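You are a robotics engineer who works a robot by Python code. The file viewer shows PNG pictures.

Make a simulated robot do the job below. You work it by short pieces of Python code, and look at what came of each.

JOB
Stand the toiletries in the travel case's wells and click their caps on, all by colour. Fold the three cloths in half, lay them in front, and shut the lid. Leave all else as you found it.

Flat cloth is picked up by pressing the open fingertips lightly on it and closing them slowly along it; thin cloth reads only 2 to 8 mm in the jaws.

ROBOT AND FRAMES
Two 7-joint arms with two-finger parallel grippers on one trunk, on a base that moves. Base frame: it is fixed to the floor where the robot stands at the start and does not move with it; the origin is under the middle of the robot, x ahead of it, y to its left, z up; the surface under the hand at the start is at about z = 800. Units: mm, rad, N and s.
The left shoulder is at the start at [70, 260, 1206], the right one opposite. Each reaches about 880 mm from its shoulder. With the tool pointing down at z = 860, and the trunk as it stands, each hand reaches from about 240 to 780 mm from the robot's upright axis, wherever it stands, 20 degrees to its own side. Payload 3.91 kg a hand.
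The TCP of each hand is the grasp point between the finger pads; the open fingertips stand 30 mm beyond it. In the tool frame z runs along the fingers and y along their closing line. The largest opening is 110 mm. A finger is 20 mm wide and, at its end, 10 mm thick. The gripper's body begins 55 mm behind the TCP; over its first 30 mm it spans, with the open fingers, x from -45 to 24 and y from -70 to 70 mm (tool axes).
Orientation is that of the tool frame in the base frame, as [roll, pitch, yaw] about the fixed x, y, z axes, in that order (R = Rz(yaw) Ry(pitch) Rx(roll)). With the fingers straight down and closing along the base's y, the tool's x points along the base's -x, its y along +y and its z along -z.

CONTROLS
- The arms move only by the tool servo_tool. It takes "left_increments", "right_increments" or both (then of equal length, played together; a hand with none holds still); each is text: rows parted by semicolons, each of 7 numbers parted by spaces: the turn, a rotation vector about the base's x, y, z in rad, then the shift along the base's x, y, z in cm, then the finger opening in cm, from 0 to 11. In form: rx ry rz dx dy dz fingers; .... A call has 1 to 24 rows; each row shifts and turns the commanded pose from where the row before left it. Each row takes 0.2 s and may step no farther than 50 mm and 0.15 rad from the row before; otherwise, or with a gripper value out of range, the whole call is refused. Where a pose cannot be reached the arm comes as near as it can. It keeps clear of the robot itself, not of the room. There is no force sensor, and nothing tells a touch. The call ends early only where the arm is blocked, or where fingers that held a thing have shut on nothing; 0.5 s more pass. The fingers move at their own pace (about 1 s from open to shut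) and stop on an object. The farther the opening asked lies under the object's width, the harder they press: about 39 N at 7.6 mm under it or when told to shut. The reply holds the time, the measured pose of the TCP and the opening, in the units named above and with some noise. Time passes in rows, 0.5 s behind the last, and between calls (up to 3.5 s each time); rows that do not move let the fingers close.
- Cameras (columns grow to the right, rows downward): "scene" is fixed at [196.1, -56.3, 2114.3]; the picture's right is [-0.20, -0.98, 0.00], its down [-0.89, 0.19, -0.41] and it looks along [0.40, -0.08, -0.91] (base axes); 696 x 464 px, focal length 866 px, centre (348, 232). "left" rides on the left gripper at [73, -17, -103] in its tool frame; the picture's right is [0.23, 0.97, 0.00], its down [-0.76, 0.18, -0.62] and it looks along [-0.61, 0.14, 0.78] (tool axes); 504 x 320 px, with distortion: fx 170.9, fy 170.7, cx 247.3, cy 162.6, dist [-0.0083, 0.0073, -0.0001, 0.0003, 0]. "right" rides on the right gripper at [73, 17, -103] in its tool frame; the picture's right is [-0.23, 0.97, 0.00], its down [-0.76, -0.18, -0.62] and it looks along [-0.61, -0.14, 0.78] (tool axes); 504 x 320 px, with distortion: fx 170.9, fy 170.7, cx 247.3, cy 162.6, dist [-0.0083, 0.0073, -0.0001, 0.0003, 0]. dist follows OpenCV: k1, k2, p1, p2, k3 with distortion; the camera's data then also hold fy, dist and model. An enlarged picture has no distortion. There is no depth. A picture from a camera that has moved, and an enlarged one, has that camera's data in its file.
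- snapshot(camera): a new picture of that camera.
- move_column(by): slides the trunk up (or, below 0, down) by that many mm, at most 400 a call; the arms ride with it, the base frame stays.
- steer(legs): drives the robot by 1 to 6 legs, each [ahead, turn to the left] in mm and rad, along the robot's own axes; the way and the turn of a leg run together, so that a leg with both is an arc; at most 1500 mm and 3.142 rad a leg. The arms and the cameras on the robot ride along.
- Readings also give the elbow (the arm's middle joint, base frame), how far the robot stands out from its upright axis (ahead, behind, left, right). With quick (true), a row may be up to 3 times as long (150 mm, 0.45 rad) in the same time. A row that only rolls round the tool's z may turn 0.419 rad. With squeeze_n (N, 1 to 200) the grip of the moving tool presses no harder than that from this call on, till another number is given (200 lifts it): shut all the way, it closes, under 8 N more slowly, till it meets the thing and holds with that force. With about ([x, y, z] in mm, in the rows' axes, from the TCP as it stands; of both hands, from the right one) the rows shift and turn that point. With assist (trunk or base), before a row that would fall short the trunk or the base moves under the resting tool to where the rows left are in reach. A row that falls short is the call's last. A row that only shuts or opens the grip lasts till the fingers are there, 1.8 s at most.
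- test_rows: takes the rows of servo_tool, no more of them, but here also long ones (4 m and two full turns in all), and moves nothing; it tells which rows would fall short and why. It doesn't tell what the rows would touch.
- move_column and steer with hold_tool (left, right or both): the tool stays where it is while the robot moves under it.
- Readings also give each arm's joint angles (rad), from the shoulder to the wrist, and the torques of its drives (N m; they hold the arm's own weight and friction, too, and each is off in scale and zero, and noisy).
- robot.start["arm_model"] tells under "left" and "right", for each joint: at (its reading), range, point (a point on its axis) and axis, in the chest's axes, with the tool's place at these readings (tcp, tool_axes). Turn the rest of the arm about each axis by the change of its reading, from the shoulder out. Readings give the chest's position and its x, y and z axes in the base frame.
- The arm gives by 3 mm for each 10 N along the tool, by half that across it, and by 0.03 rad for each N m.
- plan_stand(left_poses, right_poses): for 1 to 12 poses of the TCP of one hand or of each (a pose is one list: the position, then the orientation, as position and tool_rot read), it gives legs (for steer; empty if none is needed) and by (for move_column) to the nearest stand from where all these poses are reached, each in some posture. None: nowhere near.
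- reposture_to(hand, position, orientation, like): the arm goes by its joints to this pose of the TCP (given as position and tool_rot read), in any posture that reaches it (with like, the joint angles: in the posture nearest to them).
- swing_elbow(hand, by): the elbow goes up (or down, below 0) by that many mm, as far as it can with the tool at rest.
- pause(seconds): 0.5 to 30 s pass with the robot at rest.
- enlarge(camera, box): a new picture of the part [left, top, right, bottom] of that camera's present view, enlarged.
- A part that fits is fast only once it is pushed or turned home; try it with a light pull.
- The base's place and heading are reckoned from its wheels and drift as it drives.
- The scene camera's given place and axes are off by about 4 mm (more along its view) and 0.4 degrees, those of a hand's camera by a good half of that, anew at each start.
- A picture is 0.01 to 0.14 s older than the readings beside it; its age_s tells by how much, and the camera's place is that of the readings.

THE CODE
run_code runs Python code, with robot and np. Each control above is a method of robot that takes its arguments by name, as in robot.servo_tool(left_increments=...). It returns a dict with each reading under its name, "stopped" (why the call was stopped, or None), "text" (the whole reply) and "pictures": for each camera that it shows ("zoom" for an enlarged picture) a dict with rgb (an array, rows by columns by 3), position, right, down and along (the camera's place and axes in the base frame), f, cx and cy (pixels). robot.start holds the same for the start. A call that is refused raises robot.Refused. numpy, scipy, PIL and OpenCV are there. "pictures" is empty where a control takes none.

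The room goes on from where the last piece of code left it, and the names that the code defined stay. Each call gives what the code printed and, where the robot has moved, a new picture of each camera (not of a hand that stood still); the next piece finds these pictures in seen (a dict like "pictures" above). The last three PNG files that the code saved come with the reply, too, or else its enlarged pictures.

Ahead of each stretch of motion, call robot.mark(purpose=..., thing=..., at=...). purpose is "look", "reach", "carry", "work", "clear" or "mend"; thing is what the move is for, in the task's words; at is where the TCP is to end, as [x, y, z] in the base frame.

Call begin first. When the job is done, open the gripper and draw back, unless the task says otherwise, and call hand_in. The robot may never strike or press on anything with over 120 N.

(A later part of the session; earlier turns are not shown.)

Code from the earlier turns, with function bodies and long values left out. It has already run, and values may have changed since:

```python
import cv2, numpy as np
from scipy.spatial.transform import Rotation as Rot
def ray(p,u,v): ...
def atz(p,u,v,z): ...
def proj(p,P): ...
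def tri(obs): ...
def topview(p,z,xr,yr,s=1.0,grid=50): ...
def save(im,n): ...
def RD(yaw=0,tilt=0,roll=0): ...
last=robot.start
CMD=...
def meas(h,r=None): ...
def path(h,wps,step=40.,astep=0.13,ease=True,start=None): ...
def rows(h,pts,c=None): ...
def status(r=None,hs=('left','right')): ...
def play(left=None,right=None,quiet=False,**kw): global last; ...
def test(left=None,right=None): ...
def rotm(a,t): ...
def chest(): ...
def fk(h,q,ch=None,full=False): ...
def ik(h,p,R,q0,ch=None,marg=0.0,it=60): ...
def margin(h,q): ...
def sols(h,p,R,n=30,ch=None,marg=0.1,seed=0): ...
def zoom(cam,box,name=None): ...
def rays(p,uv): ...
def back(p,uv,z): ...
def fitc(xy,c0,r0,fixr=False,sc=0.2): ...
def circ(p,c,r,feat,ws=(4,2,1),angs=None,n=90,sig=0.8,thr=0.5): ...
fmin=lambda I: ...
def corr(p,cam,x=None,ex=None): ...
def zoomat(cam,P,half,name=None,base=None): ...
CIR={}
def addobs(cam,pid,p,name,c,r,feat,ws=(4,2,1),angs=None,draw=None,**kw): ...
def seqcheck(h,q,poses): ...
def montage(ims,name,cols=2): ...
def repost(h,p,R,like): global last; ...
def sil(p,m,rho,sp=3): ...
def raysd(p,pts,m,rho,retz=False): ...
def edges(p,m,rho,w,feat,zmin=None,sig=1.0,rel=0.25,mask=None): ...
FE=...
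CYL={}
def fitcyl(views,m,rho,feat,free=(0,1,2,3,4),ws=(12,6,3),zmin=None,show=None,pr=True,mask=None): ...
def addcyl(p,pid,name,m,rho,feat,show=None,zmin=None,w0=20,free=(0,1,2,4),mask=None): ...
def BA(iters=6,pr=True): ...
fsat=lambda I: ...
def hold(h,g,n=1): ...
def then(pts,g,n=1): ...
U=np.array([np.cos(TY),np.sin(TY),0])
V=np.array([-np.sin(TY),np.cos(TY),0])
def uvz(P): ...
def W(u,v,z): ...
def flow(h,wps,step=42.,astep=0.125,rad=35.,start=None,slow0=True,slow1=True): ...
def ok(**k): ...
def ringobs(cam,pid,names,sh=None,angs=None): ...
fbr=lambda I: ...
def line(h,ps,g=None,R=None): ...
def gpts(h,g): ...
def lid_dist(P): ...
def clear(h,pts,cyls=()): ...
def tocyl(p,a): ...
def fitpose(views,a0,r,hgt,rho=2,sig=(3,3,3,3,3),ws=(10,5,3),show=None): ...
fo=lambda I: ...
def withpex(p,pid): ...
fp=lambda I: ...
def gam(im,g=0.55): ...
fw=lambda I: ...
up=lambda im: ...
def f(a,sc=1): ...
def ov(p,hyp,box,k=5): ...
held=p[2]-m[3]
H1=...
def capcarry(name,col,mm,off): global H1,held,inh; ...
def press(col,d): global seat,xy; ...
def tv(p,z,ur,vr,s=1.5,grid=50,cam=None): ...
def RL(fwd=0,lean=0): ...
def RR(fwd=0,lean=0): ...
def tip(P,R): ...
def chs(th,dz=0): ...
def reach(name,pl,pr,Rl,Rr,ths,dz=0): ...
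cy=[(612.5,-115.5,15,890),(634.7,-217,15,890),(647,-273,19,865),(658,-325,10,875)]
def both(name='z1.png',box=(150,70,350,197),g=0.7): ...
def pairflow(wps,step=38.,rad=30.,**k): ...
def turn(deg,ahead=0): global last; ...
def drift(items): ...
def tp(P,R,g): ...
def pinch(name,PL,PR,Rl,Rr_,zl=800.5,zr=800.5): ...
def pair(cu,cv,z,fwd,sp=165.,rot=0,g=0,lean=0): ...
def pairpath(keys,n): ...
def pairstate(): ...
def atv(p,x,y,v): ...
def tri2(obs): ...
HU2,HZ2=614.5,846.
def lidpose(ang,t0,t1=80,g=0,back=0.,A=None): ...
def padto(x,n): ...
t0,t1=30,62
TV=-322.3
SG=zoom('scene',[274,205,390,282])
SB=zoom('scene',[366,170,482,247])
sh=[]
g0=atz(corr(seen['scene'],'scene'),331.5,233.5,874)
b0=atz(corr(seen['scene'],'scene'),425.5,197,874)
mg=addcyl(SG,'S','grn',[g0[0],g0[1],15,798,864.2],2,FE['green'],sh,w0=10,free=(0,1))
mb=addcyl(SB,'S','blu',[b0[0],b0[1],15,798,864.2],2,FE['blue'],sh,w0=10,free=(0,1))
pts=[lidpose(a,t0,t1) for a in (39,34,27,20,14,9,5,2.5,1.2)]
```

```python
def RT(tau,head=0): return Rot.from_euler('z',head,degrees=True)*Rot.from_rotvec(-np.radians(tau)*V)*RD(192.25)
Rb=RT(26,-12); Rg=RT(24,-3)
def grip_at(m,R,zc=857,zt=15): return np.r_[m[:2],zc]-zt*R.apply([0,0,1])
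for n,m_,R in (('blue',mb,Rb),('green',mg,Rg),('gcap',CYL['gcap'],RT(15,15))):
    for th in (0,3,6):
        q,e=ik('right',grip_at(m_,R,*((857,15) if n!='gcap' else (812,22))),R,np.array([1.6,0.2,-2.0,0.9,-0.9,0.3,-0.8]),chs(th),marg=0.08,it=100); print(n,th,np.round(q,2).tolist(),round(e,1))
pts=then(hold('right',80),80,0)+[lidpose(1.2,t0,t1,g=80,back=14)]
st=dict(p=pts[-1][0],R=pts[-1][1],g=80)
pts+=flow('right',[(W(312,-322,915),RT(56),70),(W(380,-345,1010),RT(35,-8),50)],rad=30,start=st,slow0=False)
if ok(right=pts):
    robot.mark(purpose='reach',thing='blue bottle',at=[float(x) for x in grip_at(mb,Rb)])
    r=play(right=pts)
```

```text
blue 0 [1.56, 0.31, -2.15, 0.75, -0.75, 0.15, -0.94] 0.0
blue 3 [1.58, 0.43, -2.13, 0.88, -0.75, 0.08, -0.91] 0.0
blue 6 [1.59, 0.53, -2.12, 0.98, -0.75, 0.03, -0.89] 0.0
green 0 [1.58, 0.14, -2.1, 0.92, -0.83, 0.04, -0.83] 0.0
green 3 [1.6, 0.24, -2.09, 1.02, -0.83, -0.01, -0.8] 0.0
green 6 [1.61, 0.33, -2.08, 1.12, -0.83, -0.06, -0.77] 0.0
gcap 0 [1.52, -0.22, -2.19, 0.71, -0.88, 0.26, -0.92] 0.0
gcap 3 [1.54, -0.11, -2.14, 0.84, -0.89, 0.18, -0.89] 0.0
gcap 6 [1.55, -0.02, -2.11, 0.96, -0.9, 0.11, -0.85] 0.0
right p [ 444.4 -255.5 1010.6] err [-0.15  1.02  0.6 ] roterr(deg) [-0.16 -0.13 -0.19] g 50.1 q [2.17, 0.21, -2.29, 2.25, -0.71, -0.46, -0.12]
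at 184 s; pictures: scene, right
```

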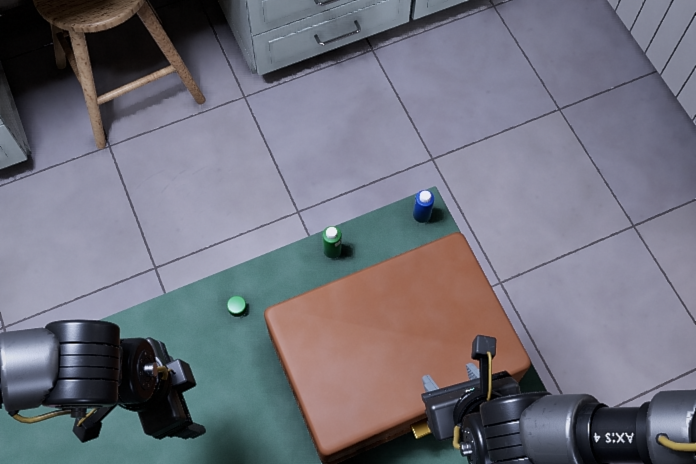

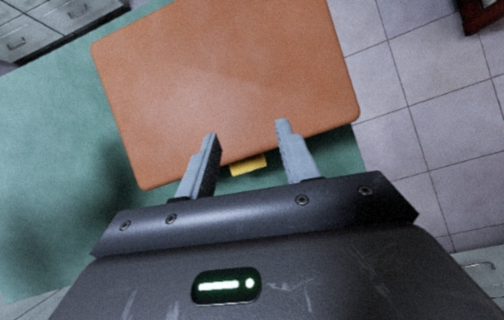

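```python
cs_=corr(seen['scene'],'scene'); cr_=corr(seen['right'],'right')
print('lid top corners',uvz(tri([(cs_,266,312),(cr_,92,45)])[0]),uvz(tri([(cs_,529,360),(cr_,359,116)])[0]))
def boxclear(h,pts,top=906):
    out=[]
    for p,R,g in pts:
        P=R.apply(gpts(h,max(g,30)))+p; d=np.c_[np.abs(P@U-495.5)-117,np.abs(P@V+322.5)-165,P[:,2]-top]
        out.append((np.linalg.norm(np.maximum(d,0),axis=1)+np.minimum(d.max(1),0)).min())
    print('clear of shut case',np.round(out).astype(int).tolist())
r=turn(22)
gb=grip_at(mb,Rb,858); zb=Rb.apply([0,0,1]); pre=gb-48*zb
pts=flow('right',[(W(600,-410,985),Rb,52),(pre,Rb,52)],rad=50)
boxclear('right',pts+[(gb,Rb,52)])
if ok(right=pts+[(gb+20*-zb,Rb,52),(gb,Rb,52)]):
    r=play(right=pts)
    sh=[]; z=zoomat('right',np.r_[mb[:2],850],32)
    mb2,_=fitcyl([z],mb,2,FE['blue'],free=(0,1),ws=(30,14,8,4),show=sh); print('shift from scene estimate',mb2[:2]-mb[:2]); montage(sh,'z1.png',1)
```

```text
lid top corners [ 609.6  -163.32  902.19] [ 384.19 -478.6   909.58]
left [478.31 176.84 999.6 ] 79.8
right [ 479.27 -182.14 1009.9 ] 50.1
None [0.5, 1.5, 0.033] 1.8907607239317168
clear of shut case [72, 68, 64, 60, 56, 52, 44, 27, 29, 38, 38, 10]
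right p [ 754.6 -313.2  914.4] err [-0.34 -1.12 -0.22] roterr(deg) [ 0.08 -0.01  0.31] g 53.1 q [1.7, 0.47, -2.17, 1.07, -0.79, 0.06, -0.83]
[ 781.05 -315.75   15.    798.    864.2 ] [(168, 0.03)]
shift from scene estimate [-1.51 -3.8 ]
at 189 s; pictures: scene, right, left, z1.png
```

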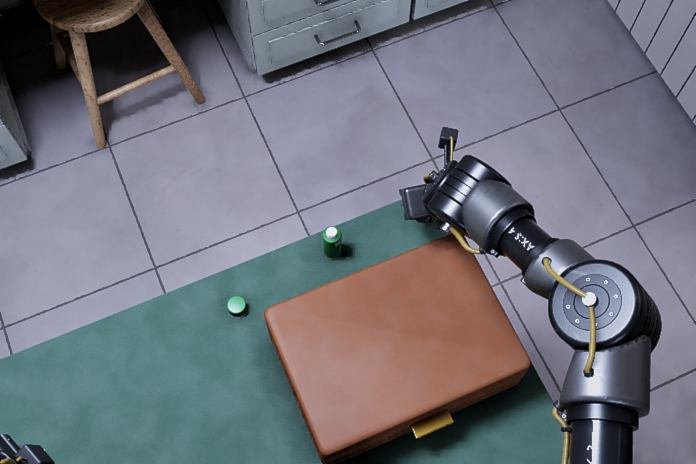

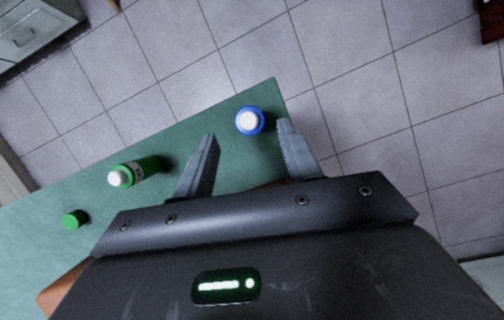

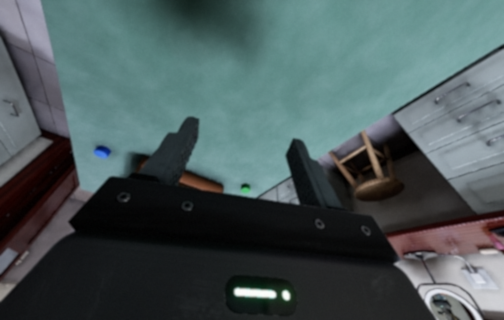

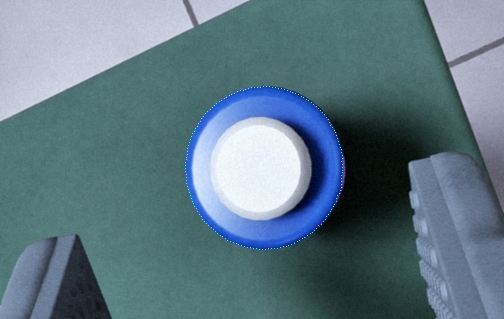

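```python
z=zoomat('right',np.r_[mg[:2],835],60); mg2,_=fitcyl([z],mg+[-1,-3.6,0,0,0],2,FE['green'],free=(0,1),ws=(12,8,4)); print('green shift',mg2[:2]-mg[:2])
drift([('right','gcap')])
def fetch(name,m,R,Rdst,dst,zc,zt,gopen,lift,sq=18):
    g=grip_at(m,R,zc,zt)
    r=play(right=then(then(path('right',[(g,R,gopen)],step=26),gopen),0),squeeze_n=sq)
    p,Rm,w=meas('right'); assert 25<w<31.5,w
    foot=R.inv().apply(np.r_[m[:2],798.0]-g)
    end=W(dst[0],dst[1],798.6)-Rdst.apply(foot)
    pts=flow('right',[(g+[0,0,lift],R,0),(end+[0,0,lift],Rdst,0),(end+[0,0,8],Rdst,0)],rad=40)+[(end+[0,0,3],Rdst,0),(end,Rdst,0)]
    boxclear('right',pts); print([uvz(a+b.apply(foot)).round().astype(int).tolist() for a,b,_ in pts])
    return pts,end
Rd=RT(20,22)
pts,end=fetch('blue bottle',mb2,Rb,Rd,(530,-55),858,15,52,135)
if ok(right=pts):
    robot.mark(purpose='carry',thing='blue bottle',at=[float(x) for x in end])
    r=play(right=pts)
```

```text
[ 748.74 -155.14   15.    798.    864.2 ] [(88, 0.25)]
green shift [-0.61 -3.32]
right gcap du,dv [-0.01 -5.78] 64
right p [ 774.3 -316.7  871. ] err [-0.17 -0.92 -0.48] roterr(deg) [ 0.02 -0.01  0.28] g 28.8 q [1.59, 0.39, -2.19, 0.86, -0.72, 0.12, -0.89]
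clear of shut case [18, 57, 85, 96, 89, 81, 75, 70, 69, 69, 69, 70, 75, 91, 85, 57, 28, 17, 14, 14]
[[696, -474, 818], [696, -474, 859], [696, -474, 900], [688, -452, 931], [672, -414, 933], [657, -375, 933], [642, -337, 933], [627, -299, 933], [612, -260, 933], [596, -222, 933], [581, -184, 933], [566, -145, 933], [551, -107, 933], [536, -70, 928], [530, -55, 893], [530, -55, 852], [530, -55, 821], [530, -55, 807], [530, -55, 802], [530, -55, 799]]
right p [530.5  58.4 872.8] err [-0.05 -0.95  0.43] roterr(deg) [ 0.06  0.25 -0.09] g 28.5 q [1.68, -0.05, -2.05, 1.6, -0.92, -0.21, -0.5]
at 197 s; pictures: scene, right, 444_zoom.png, 446_zoom.png
```

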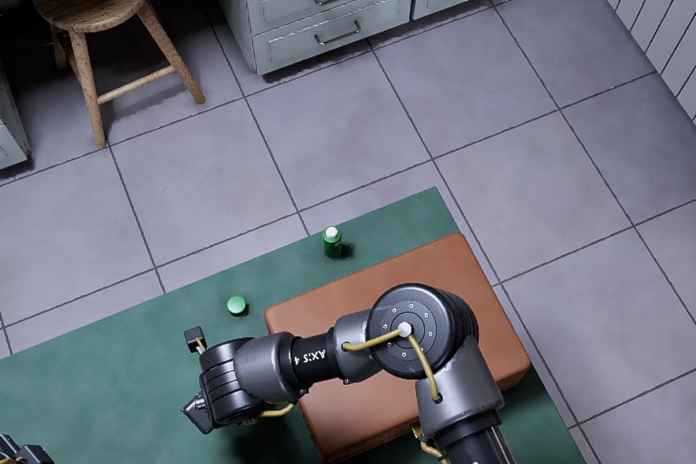

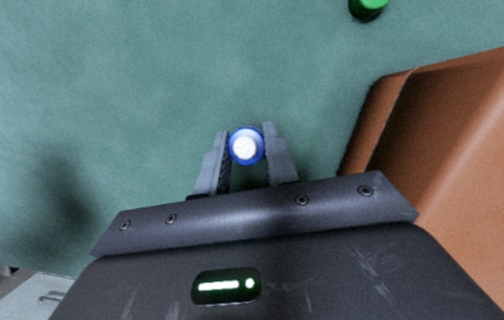

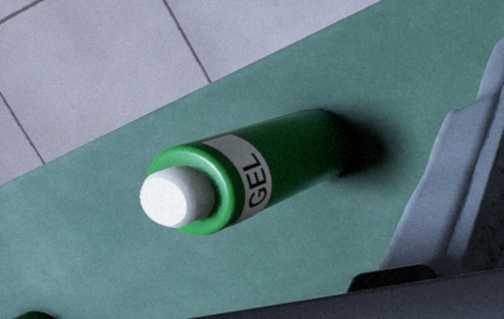

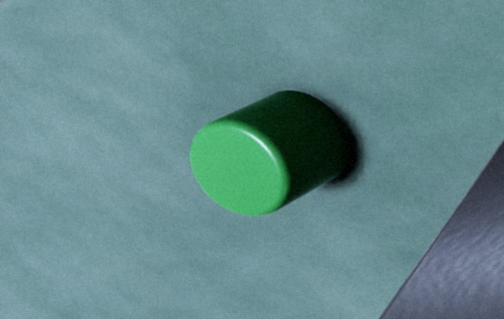

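```python
p0=CMD['right']['p']; gg=grip_at(mg2,Rg,858); zg=Rg.apply([0,0,1]); pre=gg-48*zg
pts=hold('right',52,2)+line('right',[p0+[0,0,10]],52); st=dict(p=pts[-1][0],R=Rd,g=52)
pts+=flow('right',[(p0+[0,0,95],None,52),(W(640,-240,965),Rg,52),(pre,Rg,52)],rad=35,start=st,slow0=False)
boxclear('right',pts+[(gg,Rg,52)])
if ok(right=pts+[(gg-20*zg,Rg,52),(gg,Rg,52)]):
    robot.mark(purpose='reach',thing='green bottle',at=[float(x) for x in gg])
    r=play(right=pts)
    sh=[]; z=zoomat('right',np.r_[mg2[:2],850],32)
    mg3,_=fitcyl([z],mg2,2,lambda I:-(2*I[...,1]-I[...,0]-I[...,2]),free=(0,1),ws=(16,8,4),show=sh); print('shift from scene estimate',mg3[:2]-mg[:2]); montage(sh,'z1.png',1)
```

```text
clear of shut case [14, 14, 18, 56, 64, 38, 29, 28, 29, 36, 43, 47, 41, 13]
right p [ 723.9 -160.7  914.9] err [ 0.45 -1.44 -0.65] roterr(deg) [0.08 0.01 0.3 ] g 51.6 q [1.72, 0.26, -2.14, 1.2, -0.84, 0.01, -0.69]
[ 748.87 -155.86   15.    798.    864.2 ] [(147, 0.08)]
shift from scene estimate [-0.49 -4.03]
at 200 s; pictures: scene, right, z1.png
```

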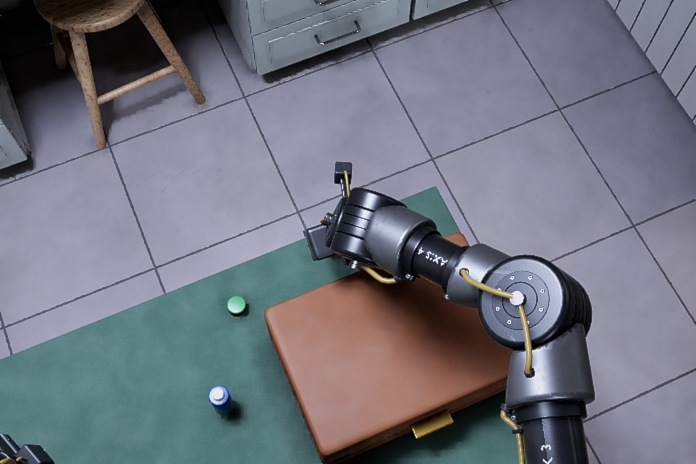

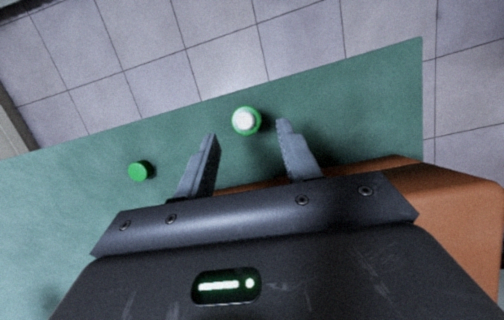

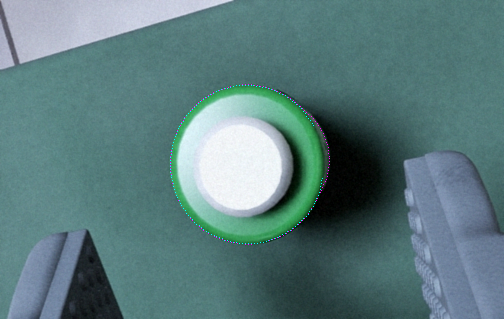

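```python
mg4=mg3.copy(); mg4[1]+=1.0
pts,end=fetch('green bottle',mg4,Rg,Rd,(450,-55),858,15,52,135)
if ok(right=pts):
    robot.mark(purpose='carry',thing='green bottle',at=[float(x) for x in end])
    r=play(right=pts)
```

```text
right p [ 742.3 -156.6  871.4] err [-0.55 -0.76 -0.3 ] roterr(deg) [ 0.02 -0.    0.27] g 28.8 q [1.62, 0.2, -2.17, 1.02, -0.78, 0.04, -0.76]
clear of shut case [22, 59, 89, 95, 80, 70, 69, 70, 70, 71, 81, 94, 84, 56, 28, 17, 14, 13]
[[699, -310, 818], [699, -310, 858], [699, -310, 898], [685, -295, 930], [657, -267, 933], [628, -237, 933], [600, -208, 933], [572, -179, 933], [543, -150, 933], [515, -122, 933], [487, -93, 933], [459, -65, 927], [450, -55, 891], [450, -55, 851], [450, -55, 821], [450, -55, 807], [450, -55, 802], [450, -55, 799]]
right p [450.6  40.5 872.6] err [-0.04 -0.7   0.05] roterr(deg) [ 0.08 -0.08 -0.04] g 28.8 q [1.7, -0.05, -2.05, 1.92, -0.99, -0.38, -0.23]
at 207 s; pictures: scene, right
```

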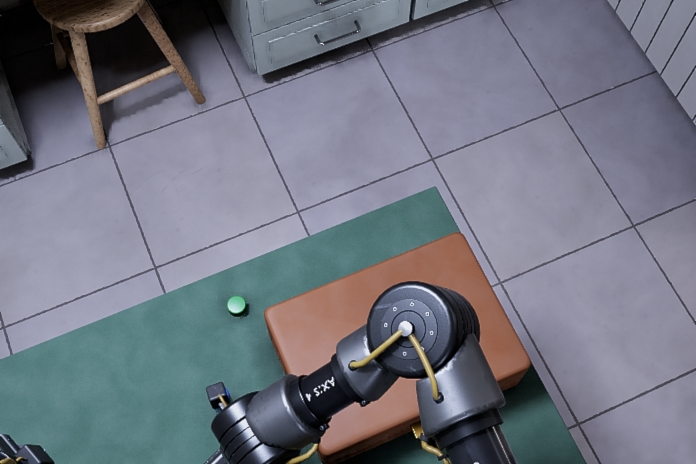

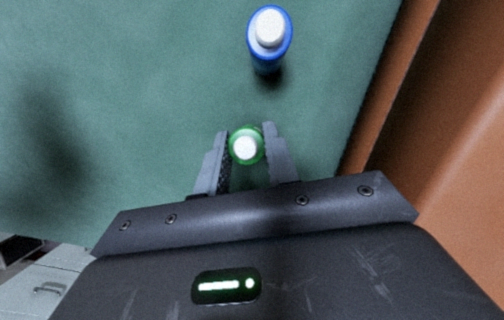

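```python
mc=CYL['gcap'].copy(); mc[:2]+=[0.4,-4.3]; mc[3:]=[798,817.2]
def gpts(h,g):
    P=[]
    for x in (-25,0,24):
        for y in np.linspace(-72,72,9):
            for z in (-55,-70,-85,-100,-115): P.append((x,y,z))
    for y in np.linspace(-30,30,5):
        for z in (-55,-70,-85,-100,-115): P.append((-46,y,z))
    for z in (-110,-125,-160,-190,-225,-250):
        for a in np.linspace(0,6.28,24): P.append((56*np.cos(a),56*np.sin(a),z))
    s=17 if h=='right' else -17
    for a in (-1,1):
        for b in (-1,1):
            for c in (-1,1): P.append((78+26*a,s+26*b,-112+26*c))
    for sg in (-1,1):
        for x in (-10,10):
            for z,t in ((30,10),(10,11),(5,16),(-25,17),(-55,22)): P+= [(x,sg*g/2,z),(x,sg*(g/2+t),z)]
    return np.array(P,float)
for tau in (8,12,16):
    for hd in (-10,5,20,35):
        R=RT(tau,hd); zc=801.5+10*np.cos(np.radians(tau))+10*np.sin(np.radians(tau)); g=grip_at(mc,R,zc,20)
        q,e=ik('right',g,R,np.array([1.6,0.0,-2.1,0.9,-0.9,0.3,-0.8]),marg=0.05,it=100); print(tau,hd,np.round(q,2).tolist(),round(e,1),end=' '); boxclear('right',[(g,R,50)],903)
```

```text
8 -10 [1.5, -0.35, -2.52, 0.49, -0.87, 0.61, -0.41] 0.9 clear of shut case [5]
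8 5 [1.51, -0.32, -2.46, 0.51, -0.87, 0.59, -0.69] 0.0 clear of shut case [0]
8 20 [1.52, -0.3, -2.47, 0.56, -0.81, 0.6, -0.91] 0.0 clear of shut case [5]
8 35 [1.54, -0.28, -2.52, 0.58, -0.73, 0.66, -1.12] 0.0 clear of shut case [4]
12 -10 [1.48, -0.29, -2.17, 0.51, -1.05, 0.27, -0.62] 0.0 clear of shut case [1]
12 5 [1.52, -0.23, -2.23, 0.66, -0.94, 0.31, -0.76] 0.0 clear of shut case [-5]
12 20 [1.54, -0.2, -2.28, 0.71, -0.85, 0.37, -0.96] 0.0 clear of shut case [1]
12 35 [1.56, -0.19, -2.35, 0.73, -0.76, 0.47, -1.16] 0.0 clear of shut case [1]
16 -10 [1.51, -0.21, -2.13, 0.73, -1.0, 0.11, -0.51] 0.0 clear of shut case [-5]
16 5 [1.53, -0.16, -2.15, 0.82, -0.91, 0.15, -0.72] 0.0 clear of shut case [-10]
16 20 [1.55, -0.12, -2.2, 0.86, -0.81, 0.22, -0.94] 0.0 clear of shut case [-4]
16 35 [1.57, -0.11, -2.27, 0.86, -0.72, 0.33, -1.16] 0.0 clear of shut case [-2]
at 207 s; pictures: none, as the robot has not moved
```

```python
Rk=RT(10,22); zk=Rk.apply([0,0,1]); gk=grip_at(mc,Rk,815.5,20); pre=gk+[0,0,48]
p0=CMD['right']['p']
pts=hold('right',52,2)+line('right',[p0+[0,0,10]],52); st=dict(p=pts[-1][0],R=Rd,g=52)
pts+=flow('right',[(p0+[0,0,85],None,52),(gk+[-5,5,115],Rk,48),(pre,Rk,48)],rad=30,start=st,slow0=False)
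boxclear('right',pts+[(gk,Rk,48)],903); clear('right',pts[3:],[(*W(530,-55,0)[:2],15,875),(*W(450,-55,0)[:2],15,875)])
if ok(right=pts+[(gk+[0,0,20],Rk,48),(gk,Rk,48)]):
    robot.mark(purpose='reach',thing='green cap',at=[float(x) for x in gk])
    r=play(right=pts)
    sh=[]; z=zoomat('right',np.r_[mc[:2],810],30)
    mc2,_=fitcyl([z],mc,2,lambda I:-(2*I[...,1]-I[...,0]-I[...,2]),free=(0,1),ws=(16,8,4),show=sh); print('shift',mc2[:2]-CYL['gcap'][:2]); sh.append(cv2.resize(zoom('scene',[170,230,330,337])['rgb'],(480,320))); montage(sh,'z1.png',2)
```

```text
clear of shut case [23, 23, 30, 61, 69, 58, 46, 35, 24, 39, 52, 40, 27, 2]
least clearance [-30.  46.  18.] at rows [9 0 0]
right p [678.2  10.2 883.3] err [ 0.04 -0.37  0.1 ] roterr(deg) [0.18 0.09 0.28] g 47.7 q [1.64, -0.2, -2.26, 0.75, -0.92, 0.46, -1.0]
[681.54  13.19  14.87 798.   817.2 ] [(158, 0.06)]
shift [ 0.91 -3.63]
at 211 s; pictures: scene, right, z1.png
```

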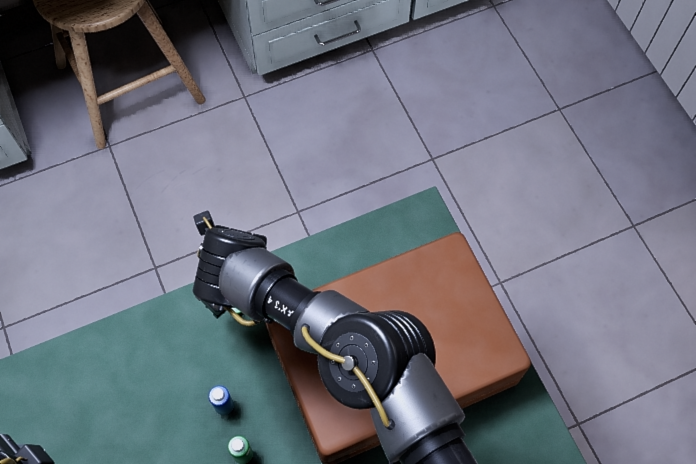

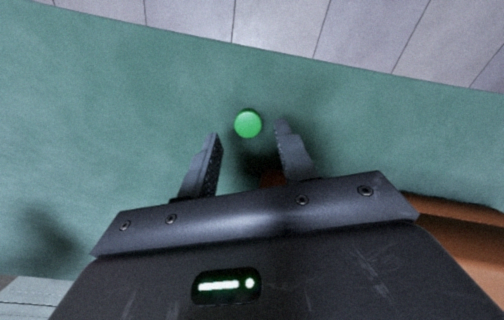

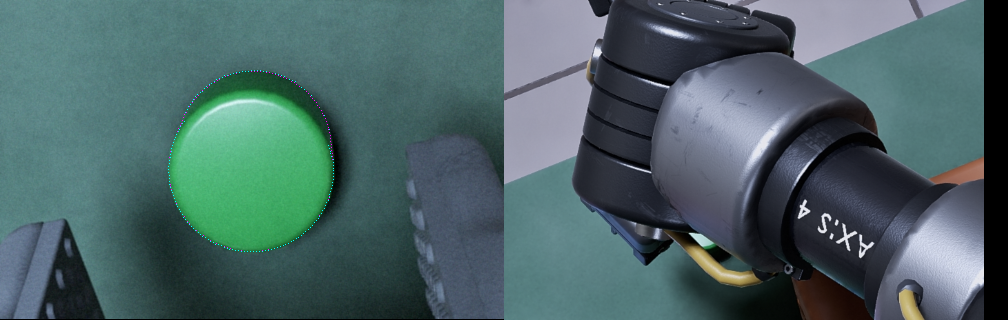

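```python
off=2.5*Rot.from_euler('z',22,degrees=True).apply(U)
gk=grip_at(mc2,Rk,815.5,20)+off
r=play(right=then(then(path('right',[(gk,Rk,48)],step=24),48),0),squeeze_n=18)
assert 25<meas('right')[2]<31.5
foot=Rk.inv().apply(np.r_[mc2[:2],798.0]-gk); Re=RT(10,25)
end=W(372,-65,798.4)-Re.apply(foot)
pts=flow('right',[(gk+[0,0,122],Rk,0),(end+[0,0,122],Re,0),(end+[0,0,8],Re,0)],rad=35)+[(end+[0,0,3],Re,0),(end,Re,0)]
boxclear('right',pts,910); clear('right',pts,[(*W(530,-55,0)[:2],15,875),(*W(450,-55,0)[:2],15,875)]); print([uvz(a+b.apply(foot)).round().astype(int).tolist() for a,b,_ in pts])
if ok(right=pts):
    robot.mark(purpose='carry',thing='green cap',at=[float(x) for x in end])
    r=play(right=pts)
```

```text
right p [680.4  11.9 835.6] err [-0.34 -0.74  0.4 ] roterr(deg) [0.18 0.09 0.16] g 29.1 q [1.53, -0.26, -2.34, 0.59, -0.87, 0.5, -1.02]
clear of shut case [7, 33, 55, 33, 23, 30, 38, 47, 55, 64, 61, 32, 15, 15, 15, 15]
least clearance [-29.  54.  46.] at rows [ 1  5 11]
[[669, -132, 818], [669, -132, 859], [667, -131, 900], [636, -124, 920], [596, -115, 920], [556, -106, 920], [516, -97, 920], [477, -89, 920], [437, -80, 920], [397, -71, 920], [372, -65, 892], [372, -65, 851], [372, -65, 821], [372, -65, 806], [372, -65, 801], [372, -65, 798]]
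right p [376.5  14.4 835.8] err [-0.05 -0.42  0.2 ] roterr(deg) [ 0.2   0.26 -0.07] g 29.1 q [1.59, -0.06, -2.03, 2.02, -1.11, -0.34, -0.16]
at 218 s; pictures: scene, right
```

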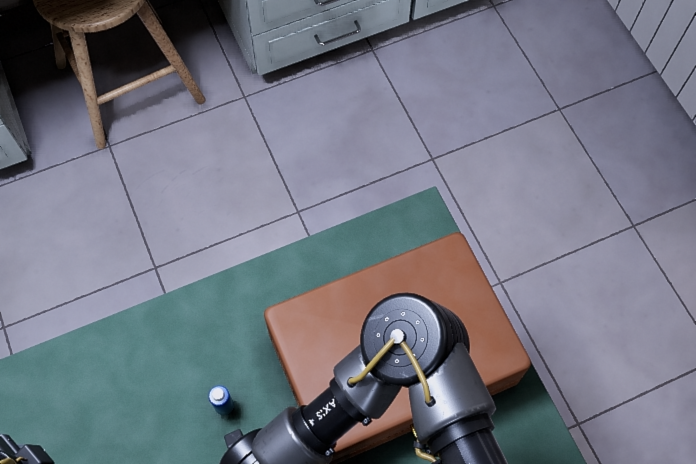

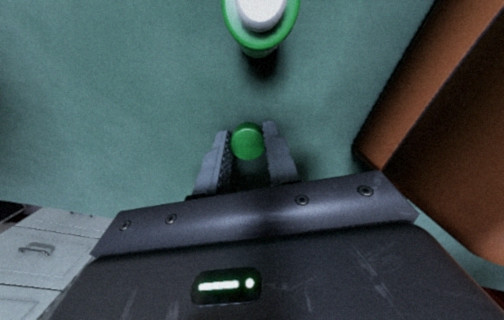

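```python
DRr=Rot.from_euler('z',-0.33,degrees=True); DRt=W(0.6,0.3,0)
def dr(P): return DRr.apply(P)+DRt
def lp(ang,t0,t1,g=0,back=0.):
    p,R,g=lidpose(ang,t0,t1,g,back); return (dr(p),DRr*R,g)
p0=CMD['right']['p']
rel=hold('right',46,2)+line('right',[p0+[0,0,10]],46); st=dict(p=rel[-1][0],R=Re,g=46)
for t0,t1 in ((22,62),(22,55),(22,70),(22,48)):
    pre=lp(1.4,t0,t1,82,40)
    mv=flow('right',[(p0+[0,0,115],None,60),(W(325,-250,965),RT(40,5),82),pre],rad=45,start=st,slow0=False)
    arc=[lp(a,t0,t1,82) for a in (1.4,10,25,45,70,100)]
    print(t0,t1,len(rel+mv))
    if ok(right=rel+mv+arc): print('ok'); break
boxclear('right',mv,910); clear('right',mv,[(*W(450,-55,0)[:2],15,875),(*CYL['bcap'][:2],15,818)])
```

```text
22 62 15
right hand would fall short: row 8, 9, 10, 11, 12, 13, 14, 15, 16, 17, 18, 19 (row 8: joint 4 at its end (1 is at the shoulder); short by 7.0 mm and 0.017 rad; another posture of the arm reaches the last pose; with assist the robot looks for a place from which the rows are in reach)
22 55 14
right hand would fall short: row 8, 9, 10, 11, 12, 13, 14, 15, 16, 17, 18 (row 8: joint 4 at its end (1 is at the shoulder); short by 9.0 mm and 0.035 rad; another posture of the arm reaches the last pose; with assist the robot looks for a place from which the rows are in reach)
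22 70 16
right hand would fall short: row 8, 9, 10, 11, 12, 13, 14, 15, 16, 17, 18, 19, 20 (row 8: joint 4 at its end (1 is at the shoulder); short by 9.0 mm and 0.035 rad; another posture of the arm reaches the last pose; with assist the robot looks for a place from which the rows are in reach)
22 48 14
right hand would fall short: row 8, 9, 10, 11, 12, 13, 14, 15, 16, 17, 18 (row 8: joint 4 at its end (1 is at the shoulder); short by 7.0 mm and 0.017 rad; another posture of the arm reaches the last pose; with assist the robot looks for a place from which the rows are in reach)
clear of shut case [29, 45, 23, 14, 21, 29, 37, 36, 30, 30, 31]
least clearance [195.  46.  91.] at rows [ 0  0 10]
at 218 s; pictures: scene
```

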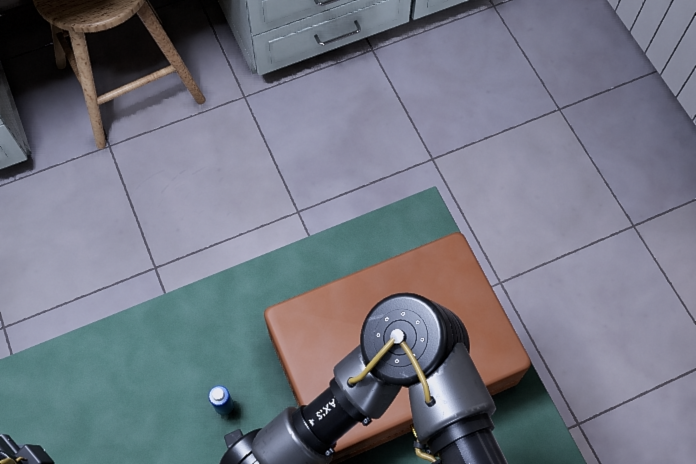

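```python
c0,C0=chest()
for dz in (90,130):
    ch=(c0+[0,0,dz],C0); q=np.array(last['right_joint angles']); print('dz',dz)
    seq=[('via',(W(335,-230,950),RT(35,5),0)),('pre',lp(1.4,22,58,82,36))]+[(a,lp(a,22,58)) for a in (1.4,15,30,50,75,100)]
    for n,(p,R,_) in seq:
        q,e=ik('right',p,R,q,ch,marg=0.06,it=100); print(' ',n,np.round(q,2).tolist(),round(e,1))
    q=np.array([1.5,0,-1.9,1.4,-1.2,0,2.0])
    for n,p in (('blue b',W(530,-55,874)),('green b',W(450,-55,872)),('gcap',W(372,-65,831)),('bcap',W(292,-208,831)),('bwell',W(575,-194,880)),('gwell',W(575,-298,876))):
        q,e=ik('right',p,RD(50),q,ch,marg=0.06,it=100); print(' ',n,np.round(q,2).tolist(),round(e,1))
```

```text
dz 90
  via [1.69, 0.09, -2.51, 2.45, -1.02, -1.12, 0.4] 22.2
  pre [1.25, 0.51, -2.51, 2.37, -1.14, -1.95, 0.21] 0.0
  1.4 [1.26, 0.44, -2.51, 2.25, -1.27, -1.87, 0.4] 0.0
  15 [1.47, 0.51, -2.44, 2.44, -1.19, -1.65, 0.24] 0.0
  30 [1.74, 0.79, -2.51, 2.45, -0.13, -1.2, -0.95] 10.0
  50 [2.12, 0.54, -2.51, 2.36, -0.66, -0.74, -0.23] 0.0
  75 [2.18, 0.45, -2.42, 1.94, -0.68, -0.18, -0.36] 0.0
  100 [2.03, 0.21, -2.46, 1.29, -0.67, 0.32, -0.54] 0.0
  blue b [1.42, -0.22, -1.97, 1.0, -1.18, 0.07, 2.0] 0.0
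  green b [1.4, -0.11, -1.93, 1.43, -1.21, -0.12, 2.28] 0.0
  gcap [1.3, -0.06, -1.98, 1.66, -1.2, -0.3, 2.46] 0.0
  bcap [1.3, 0.31, -2.09, 2.11, -1.17, -0.52, 2.49] 0.0
  bwell [1.48, 0.01, -2.08, 1.01, -1.08, 0.18, 1.8] 0.0
  gwell [1.5, 0.19, -2.13, 1.05, -1.03, 0.21, 1.66] 0.0
dz 130
  via [1.52, 0.01, -2.51, 2.43, -1.41, -1.22, 0.78] 6.1
  pre [1.16, 0.46, -2.51, 2.23, -1.25, -1.95, 0.37] 2.2
  1.4 [1.16, 0.39, -2.51, 2.09, -1.41, -1.89, 0.57] 1.0
  15 [1.34, 0.46, -2.44, 2.31, -1.39, -1.7, 0.46] 0.0
  30 [1.62, 0.34, -2.51, 2.44, -1.41, -1.42, 0.62] 4.3
  50 [1.78, 0.71, -2.13, 2.32, -0.95, -0.83, -0.31] 0.0
  75 [1.88, 0.59, -2.03, 1.9, -0.97, -0.33, -0.49] 0.0
  100 [1.82, 0.31, -2.08, 1.22, -0.96, 0.1, -0.78] 0.0
  blue b [1.34, -0.26, -2.04, 0.89, -1.12, 0.07, 1.94] 0.0
  green b [1.34, -0.13, -1.98, 1.34, -1.15, -0.14, 2.22] 0.0
  gcap [1.23, -0.08, -2.04, 1.56, -1.13, -0.33, 2.37] 0.0
  bcap [1.24, 0.3, -2.15, 2.0, -1.06, -0.56, 2.37] 0.0
  bwell [1.42, -0.04, -2.18, 0.92, -0.99, 0.23, 1.8] 0.0
  gwell [1.44, 0.14, -2.22, 0.96, -0.93, 0.25, 1.67] 0.0
at 218 s; pictures: none, as the robot has not moved
```

```python
good=False
for t0,t1 in ((18,18),(18,12),(20,8)):
    pre=lp(1.4,t0,t1,82,34)
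    mv=flow('right',[(p0+[0,0,112],None,60),(W(350,-235,950),RT(t1,8),82),(pre[0]+[0,0,30],pre[1],82),pre],rad=35,start=st,slow0=False)
    arc=[lp(a,t0,t1,82) for a in (1.4,8,16,25,35,50,75,100)]
    print(t0,t1,len(rel+mv))
    if ok(right=rel+mv+arc): good=True; print('ok'); break
boxclear('right',mv+arc[:1],910); clear('right',mv,[(*W(450,-55,0)[:2],15,875),(*CYL['bcap'][:2],15,818)])
```

```text
18 18 13
right hand would fall short: row 10, 11 (row 10: joint 3, 4 at its end (1 is at the shoulder); short by 11.0 mm and 0.017 rad; another posture of the arm reaches the last pose; with assist the robot looks for a place from which the rows are in reach)
18 12 13
ok
clear of shut case [30, 46, 12, 9, 12, 13, 16, 19, 11, 10, 3]
least clearance [196.  46. 103.] at rows [0 0 9]
at 218 s; pictures: scene
```

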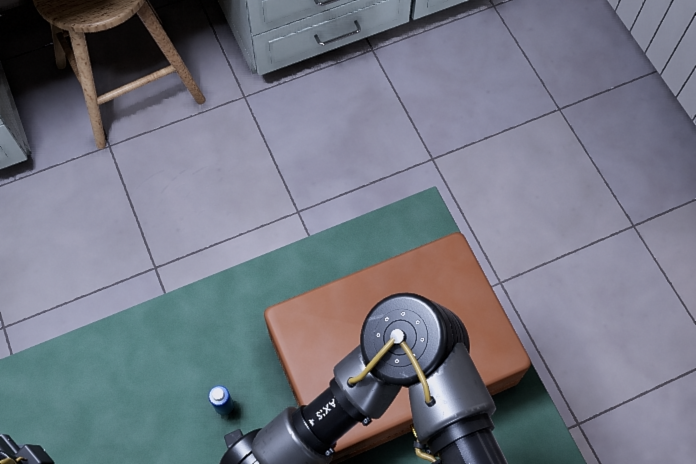

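```python
t0,t1=18,12; pre=lp(1.4,t0,t1,82,34)
for zz,uu in ((960,345),(955,345),(952,346)):
    mv=flow('right',[(p0+[-8,0,122],None,60),(W(uu,-235,zz),RT(t1,8),82),(pre[0]+[0,0,30],pre[1],82),pre],rad=30,start=st,slow0=False)
    if ok(right=rel+mv+[lp(a,t0,t1,82) for a in (1.4,8,16,25,35,50,75,100)]): good=True; break
    good=False
boxclear('right',mv,910)
if good:
    robot.mark(purpose='reach',thing="the case's lid, by its tab",at=[float(x) for x in lp(1.4,t0,t1)[0]])
    r=play(right=rel+mv)
    def showtab(ang,name='z1.png'):
        a=np.radians(ang); z=zoomat('right',dr(W(HU2-247*np.cos(a)+18*np.sin(a),TV,HZ2+247*np.sin(a)+18*np.cos(a))),55); q=corr(z,'right'); im=gam(z['rgb'],0.7).copy()
        for A in (235,258.5):
            for B in (14.5,22.5):
                for v in (-30,30):
                    x,y=proj(q,dr(W(HU2-A*np.cos(a)+B*np.sin(a),TV+v,HZ2+A*np.sin(a)+B*np.cos(a)))); cv2.drawMarker(im,(int(x),int(y)),(0,255,255) if A>240 else (255,0,0),cv2.MARKER_CROSS,8,1)
        save(im,name); return z
    zt_=showtab(1.4)
```

```text
clear of shut case [29, 48, 34, 19, 21, 22, 24, 23, 21, 10, 10]
right p [ 412.2 -243.3  924.8] err [-0.29 -1.28  0.4 ] roterr(deg) [-0.11  0.09  0.04] g 81.6 q [1.81, 0.7, -2.02, 2.43, -1.23, -0.3, -0.08]
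at 221 s; pictures: scene, right, z1.png
```

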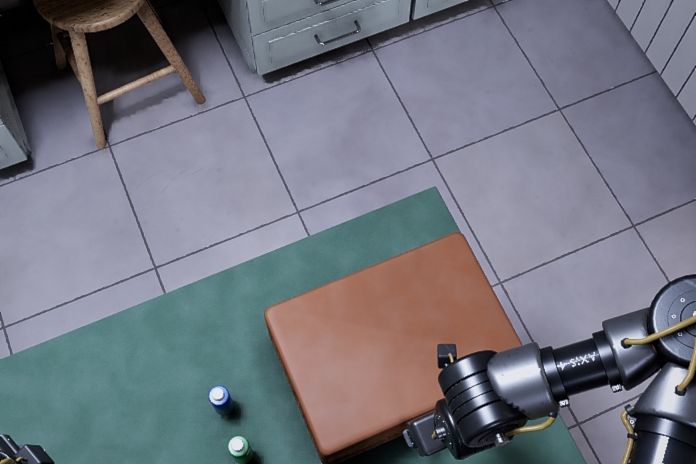

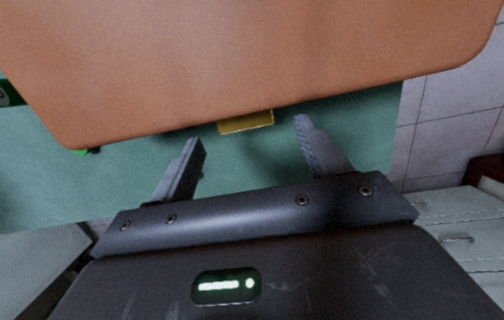

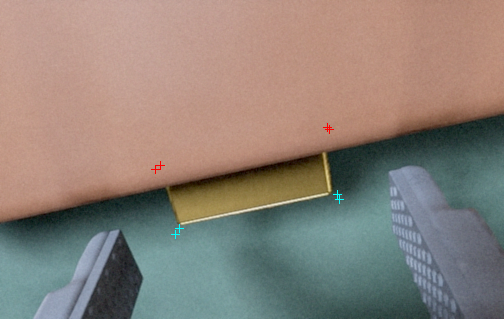

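```python
q=corr(zt_,'right')
for z in (878,874,870,866,862):
    a_=uvz(DRr.inv().apply(atz(q,179,224,z)-DRt)); b_=uvz(DRr.inv().apply(atz(q,331,193,z)-DRt)); print(z,a_,b_,'width',round(a_[1]-b_[1],1))
save(cv2.resize(gam(zt_['rgb'],0.7)[120:260,140:370],None,fx=4,fy=4,interpolation=cv2.INTER_CUBIC),'z1.png')
LL=zoom('left',[110,135,240,217]); save(gam(LL['rgb'],0.6),'z2.png')
```

```text
878 [ 360.91 -295.76  878.  ] [ 360.51 -349.52  878.  ] width 53.8
874 [ 359.87 -294.65  874.  ] [ 359.46 -349.73  874.  ] width 55.1
870 [ 358.84 -293.53  870.  ] [ 358.41 -349.93  870.  ] width 56.4
866 [ 357.8  -292.41  866.  ] [ 357.36 -350.14  866.  ] width 57.7
862 [ 356.76 -291.29  862.  ] [ 356.31 -350.34  862.  ] width 59.1
at 221 s; pictures: z1.png, z2.png
```

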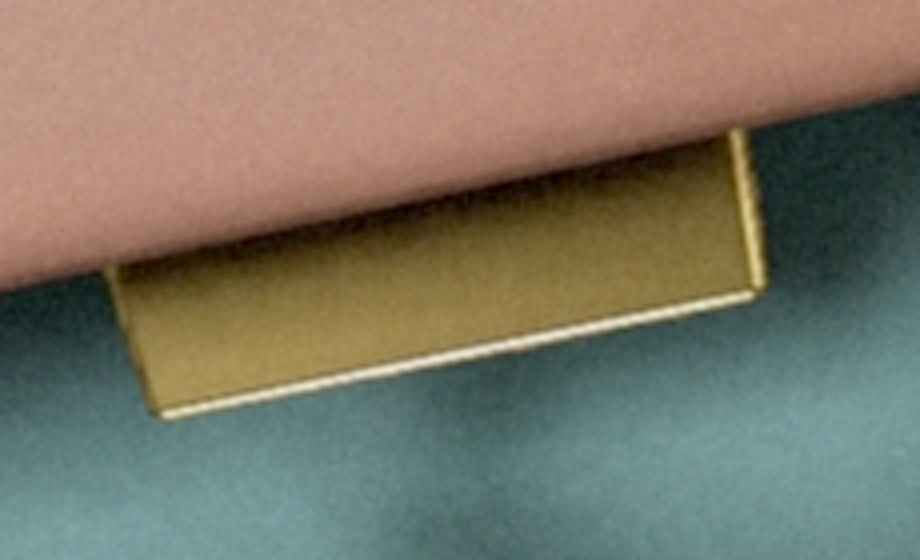

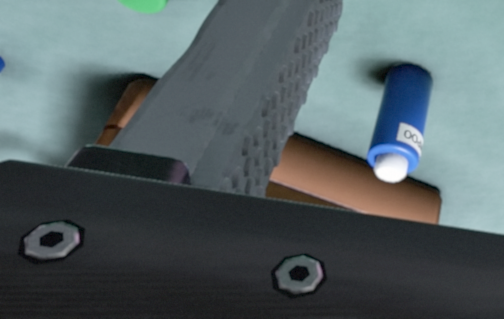

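```python
TV=-321.3
pts=[lp(0,t0,t1,g=80,back=b_) for b_ in (28,14,4,0)]
r=play(right=then(pts,0),squeeze_n=22); tq=last['right_joint torques']
im0=gam(zoom('right',[160,80,340,194])['rgb'],0.7)
if abs(last['right_grip_width']-60)<3:
    robot.mark(purpose='work',thing="the case's lid",at=[float(x) for x in lp(100,t0,t1)[0]])
    r=play(right=[lp(a,t0,t1) for a in (1,3,6,9)]); print(tq,last['right_joint torques'])
montage([im0,gam(zoom('right',[160,80,340,194])['rgb'],0.7)],'z1.png')
```

```text
right p [ 418.5 -239.   885.4] err [-0.26  0.67  0.36] roterr(deg) [0.02 0.03 0.06] g 60.0 q [1.7, 0.69, -2.03, 2.35, -1.19, -0.4, -0.15]
right p [ 424.  -237.9  923.8] err [-0.42  0.58 -0.16] roterr(deg) [-0.03  0.57 -0.33] g 60.0 q [1.8, 0.7, -2.01, 2.38, -1.22, -0.3, -0.11]
[11.57, -0.7, 4.73, 0.15, -0.47, -0.43, -0.13] [12.35, -1.47, 5.41, -0.29, -0.56, -0.96, -0.39]
at 225 s; pictures: scene, right, z1.png
```

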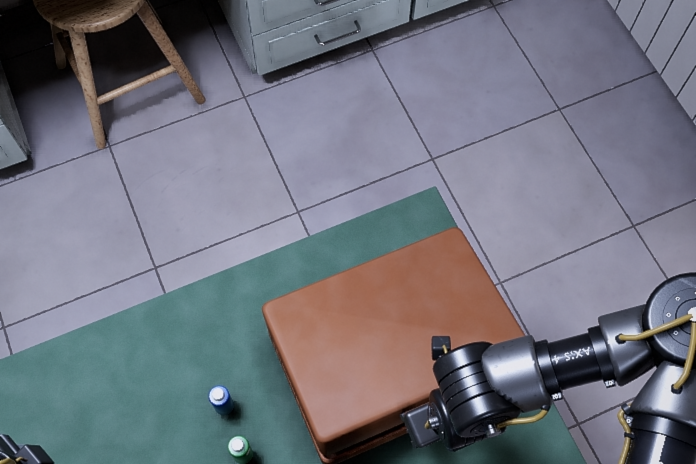

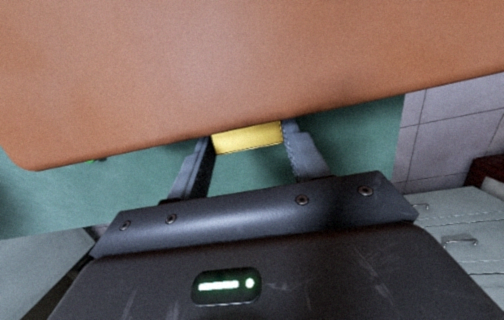

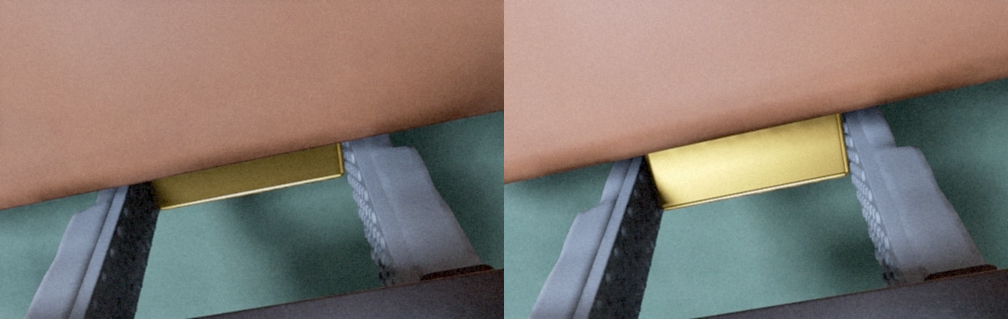

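```python
r=play(right=[lp(a,t0,t1) for a in (12,18,26,34,42,50,58,66,74,82,89,94,97.5,99.5)])
print(last['right_joint torques']); save(gam(zoom('right',[160,80,340,194])['rgb'],0.9),'z1.png')
```

```text
right p [ 719.7 -176.9 1112.7] err [-0.4  -0.84  2.71] roterr(deg) [-0.04  0.09 -0.24] g 59.7 q [2.04, 0.22, -2.11, 1.03, -1.16, 0.42, -0.87]
[15.56, -0.1, 3.93, -3.37, 0.45, -0.29, -0.26]
at 228 s; pictures: scene, right, z1.png
```

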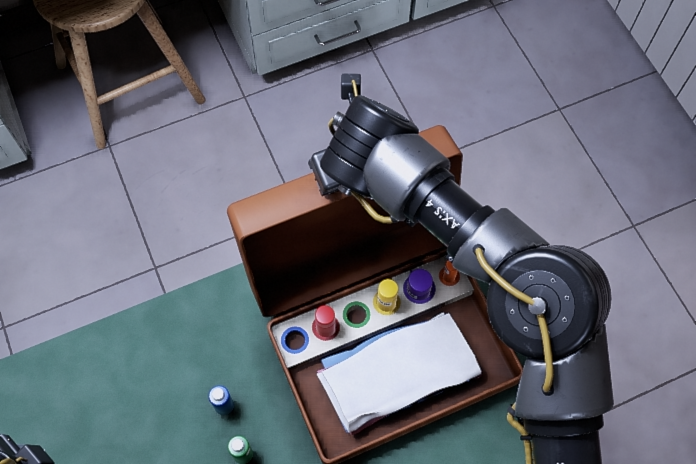

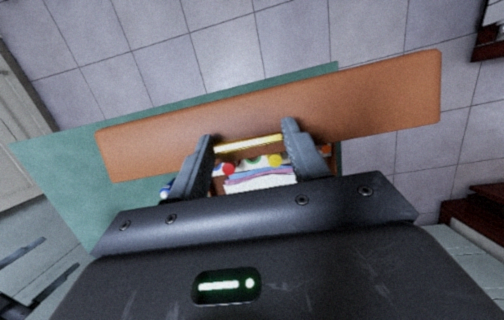

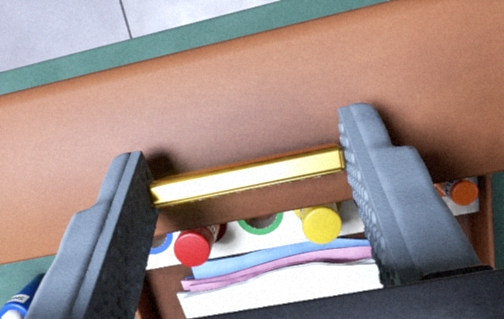

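```python
Y50=RD(50)
gb_=np.r_[W(450,-55,0)[:2]+[0,-0.7],15,798,864.2]; bb_=np.r_[W(530,-55,0)[:2]+[0,-0.9],15,798,864.2]
rel=hold('right',80,2)+[lp(99.5,t0,t1,80,14),lp(99.5,t0,t1,80,42)]; st=dict(p=rel[-1][0],R=rel[-1][1],g=80)
mv=flow('right',[(W(570,-290,1150),RT(12,-40),60),(W(460,-100,1000),RD(70),52),(np.r_[gb_[:2],928],Y50,52)],rad=50,start=st,slow0=False,astep=0.145)
clear('right',mv,cy+[(*bb_[:2],15,875)]); print(len(rel+mv))
if ok(right=rel+mv):
    robot.mark(purpose='reach',thing='green bottle',at=[float(gb_[0]),float(gb_[1]),872])
    r=play(right=rel+mv)
    fg=lambda I:-(2*I[...,1]-I[...,0]-I[...,2])
    sh=[]; z=zoomat('right',np.r_[gb_[:2],850],30); g1,_=fitcyl([z],gb_,2,fg,free=(0,1),ws=(14,8,4),show=sh)
    z=zoomat('right',np.r_[bb_[:2],840],45); b1,_=fitcyl([z],bb_,2,FE['blue'],free=(0,1),ws=(10,6,4),show=sh); montage(sh,'z1.png')
```

```text
least clearance [ 52. 142. 204. 251. 264.  46.] at rows [ 0 12 10  7  1 18]
23
right p [450.8  40.4 927.7] err [-0.62 -0.63 -0.3 ] roterr(deg) [-0.19  0.13 -0.18] g 51.9 q [1.79, -0.1, -1.92, 1.69, -1.18, 0.18, 2.51]
[451.49  41.07  15.   798.   864.2 ] [(143, 0.06)]
[529.7  57.6  15.  798.  864.2] [(123, 0.08)]
at 234 s; pictures: scene, right, z1.png
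```

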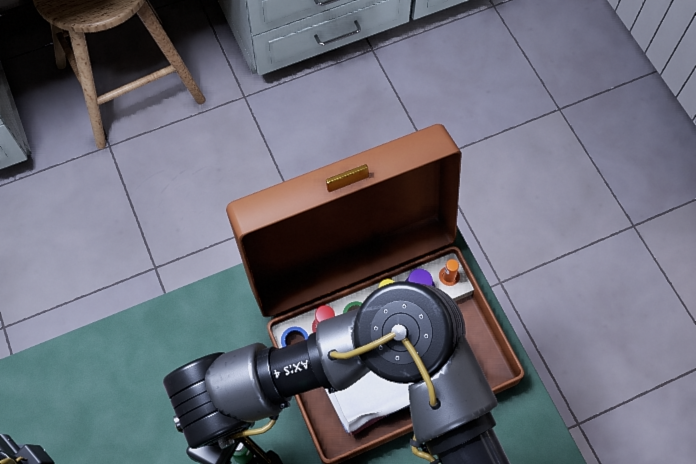

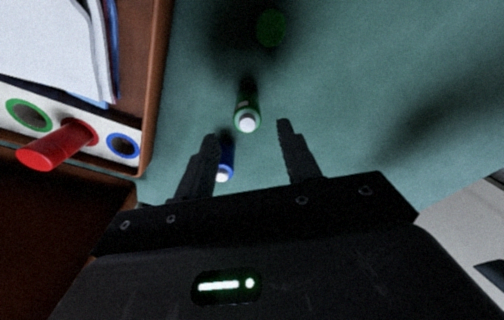

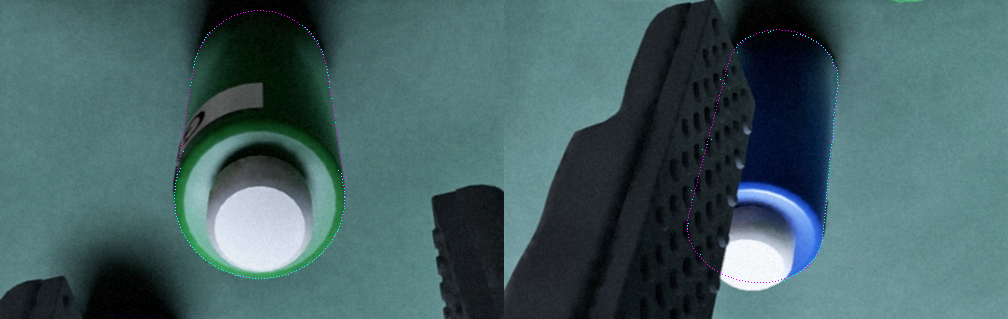

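```python
WN={}
for k in ('blue','green'):
    c0=dr(CIR['w_'+k][:3]); z=zoomat('right',c0,32); c,r_,pt,sd=circ(corr(z,'right'),c0,22,fmin,ws=(3,1.5,1)); print(k,c,c-c0,r_,len(pt)); WN[k]=c0
def bottle(col,m,zg,feat):
    global held,H1
    r=play(right=then(then(path('right',[(np.r_[m[:2]+[0.4,0.4],zg],Y50,50)],step=30),50),0),squeeze_n=18)
    p,R,g=meas('right'); held=p[2]-798.0; assert 27<g<31
    w=WN[col]; p0=CMD['right']['p']; tgt=np.r_[w[:2],837+held]; v=uvz(tgt)[1]; zt=868+held
    pts=flow('right',[(np.r_[p0[:2],zt],None,0),(W(505,v,zt),None,0),(np.r_[w[:2],zt],None,0),(tgt,None,0)],rad=30,step=36)
    clear('right',[(a,b,30) for a,b,_ in pts],cy); print([uvz(a-[0,0,held]).round().astype(int).tolist() for a,b,_ in pts])
    return pts,tgt
def footcheck(col,feat):
    w=WN[col]; sh=[]
    H1=zoomat('right',[w[0],w[1],842],26); p,R,g=meas('right'); z0=p[2]-held
    m1,_=fitcyl([H1],[p[0],p[1],15,z0,z0+66.2],2,feat,free=(0,1),ws=(8,4,3),show=sh,mask=lambda q:q[:,1]<150)
    c,r_,pt,_=circ(corr(H1,'right'),w[:3],22,fmin,ws=(2.5,1.5,1),angs=(150,300)); print('ring here',c,r_,'foot',m1[:2],'diff',c[:2]-m1[:2])
    for u,v in pt: cv2.circle(sh[0],(int(round(u)),int(round(v))),0,(255,255,0),-1)
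    montage([gam(sh[0],0.7)],'z1.png',1); return c[:2]-m1[:2]
pts,tgt=bottle('green',g1,871,fg)
if ok(right=pts):
    robot.mark(purpose='carry',thing='green bottle',at=[float(x) for x in tgt-[0,0,32]])
    r=play(right=pts); d=footcheck('green',lambda I:-I[...,1])
```

```text
blue [600.83 -67.01 826.81] [-0.8   0.84  0.  ] 21.98820140392534 86
green [ 622.   -169.01  826.81] [-1.12  0.71  0.  ] 22.046163603610196 90
right p [451.5  41.5 871.4] err [-0.39  0.03  0.4 ] roterr(deg) [-0.2   0.2  -0.12] g 28.8 q [1.68, -0.12, -1.99, 1.62, -1.14, 0.09, 2.46]
least clearance [  3.  16.   9.  63. 121.] at rows [12 12 12 12 12]
[[450, -55, 815], [451, -56, 848], [456, -80, 868], [463, -113, 868], [471, -146, 868], [478, -179, 868], [486, -212, 868], [493, -245, 868], [501, -278, 868], [527, -297, 868], [561, -298, 868], [573, -298, 849], [573, -298, 837]]
right p [ 623.  -170.4  910.3] err [-0.12 -0.68 -0.1 ] roterr(deg) [-0.29 -0.17 -0.12] g 28.8 q [1.77, 0.24, -2.16, 1.29, -1.1, 0.33, 1.8]
[ 623.52 -170.49   15.    836.9   903.1 ] [(81, 0.05)]
ring here [ 621.98 -168.39  826.81] 21.989807783296808 foot [ 623.52 -170.49] diff [-1.54  2.1 ]
at 240 s; pictures: scene, right, z1.png
```

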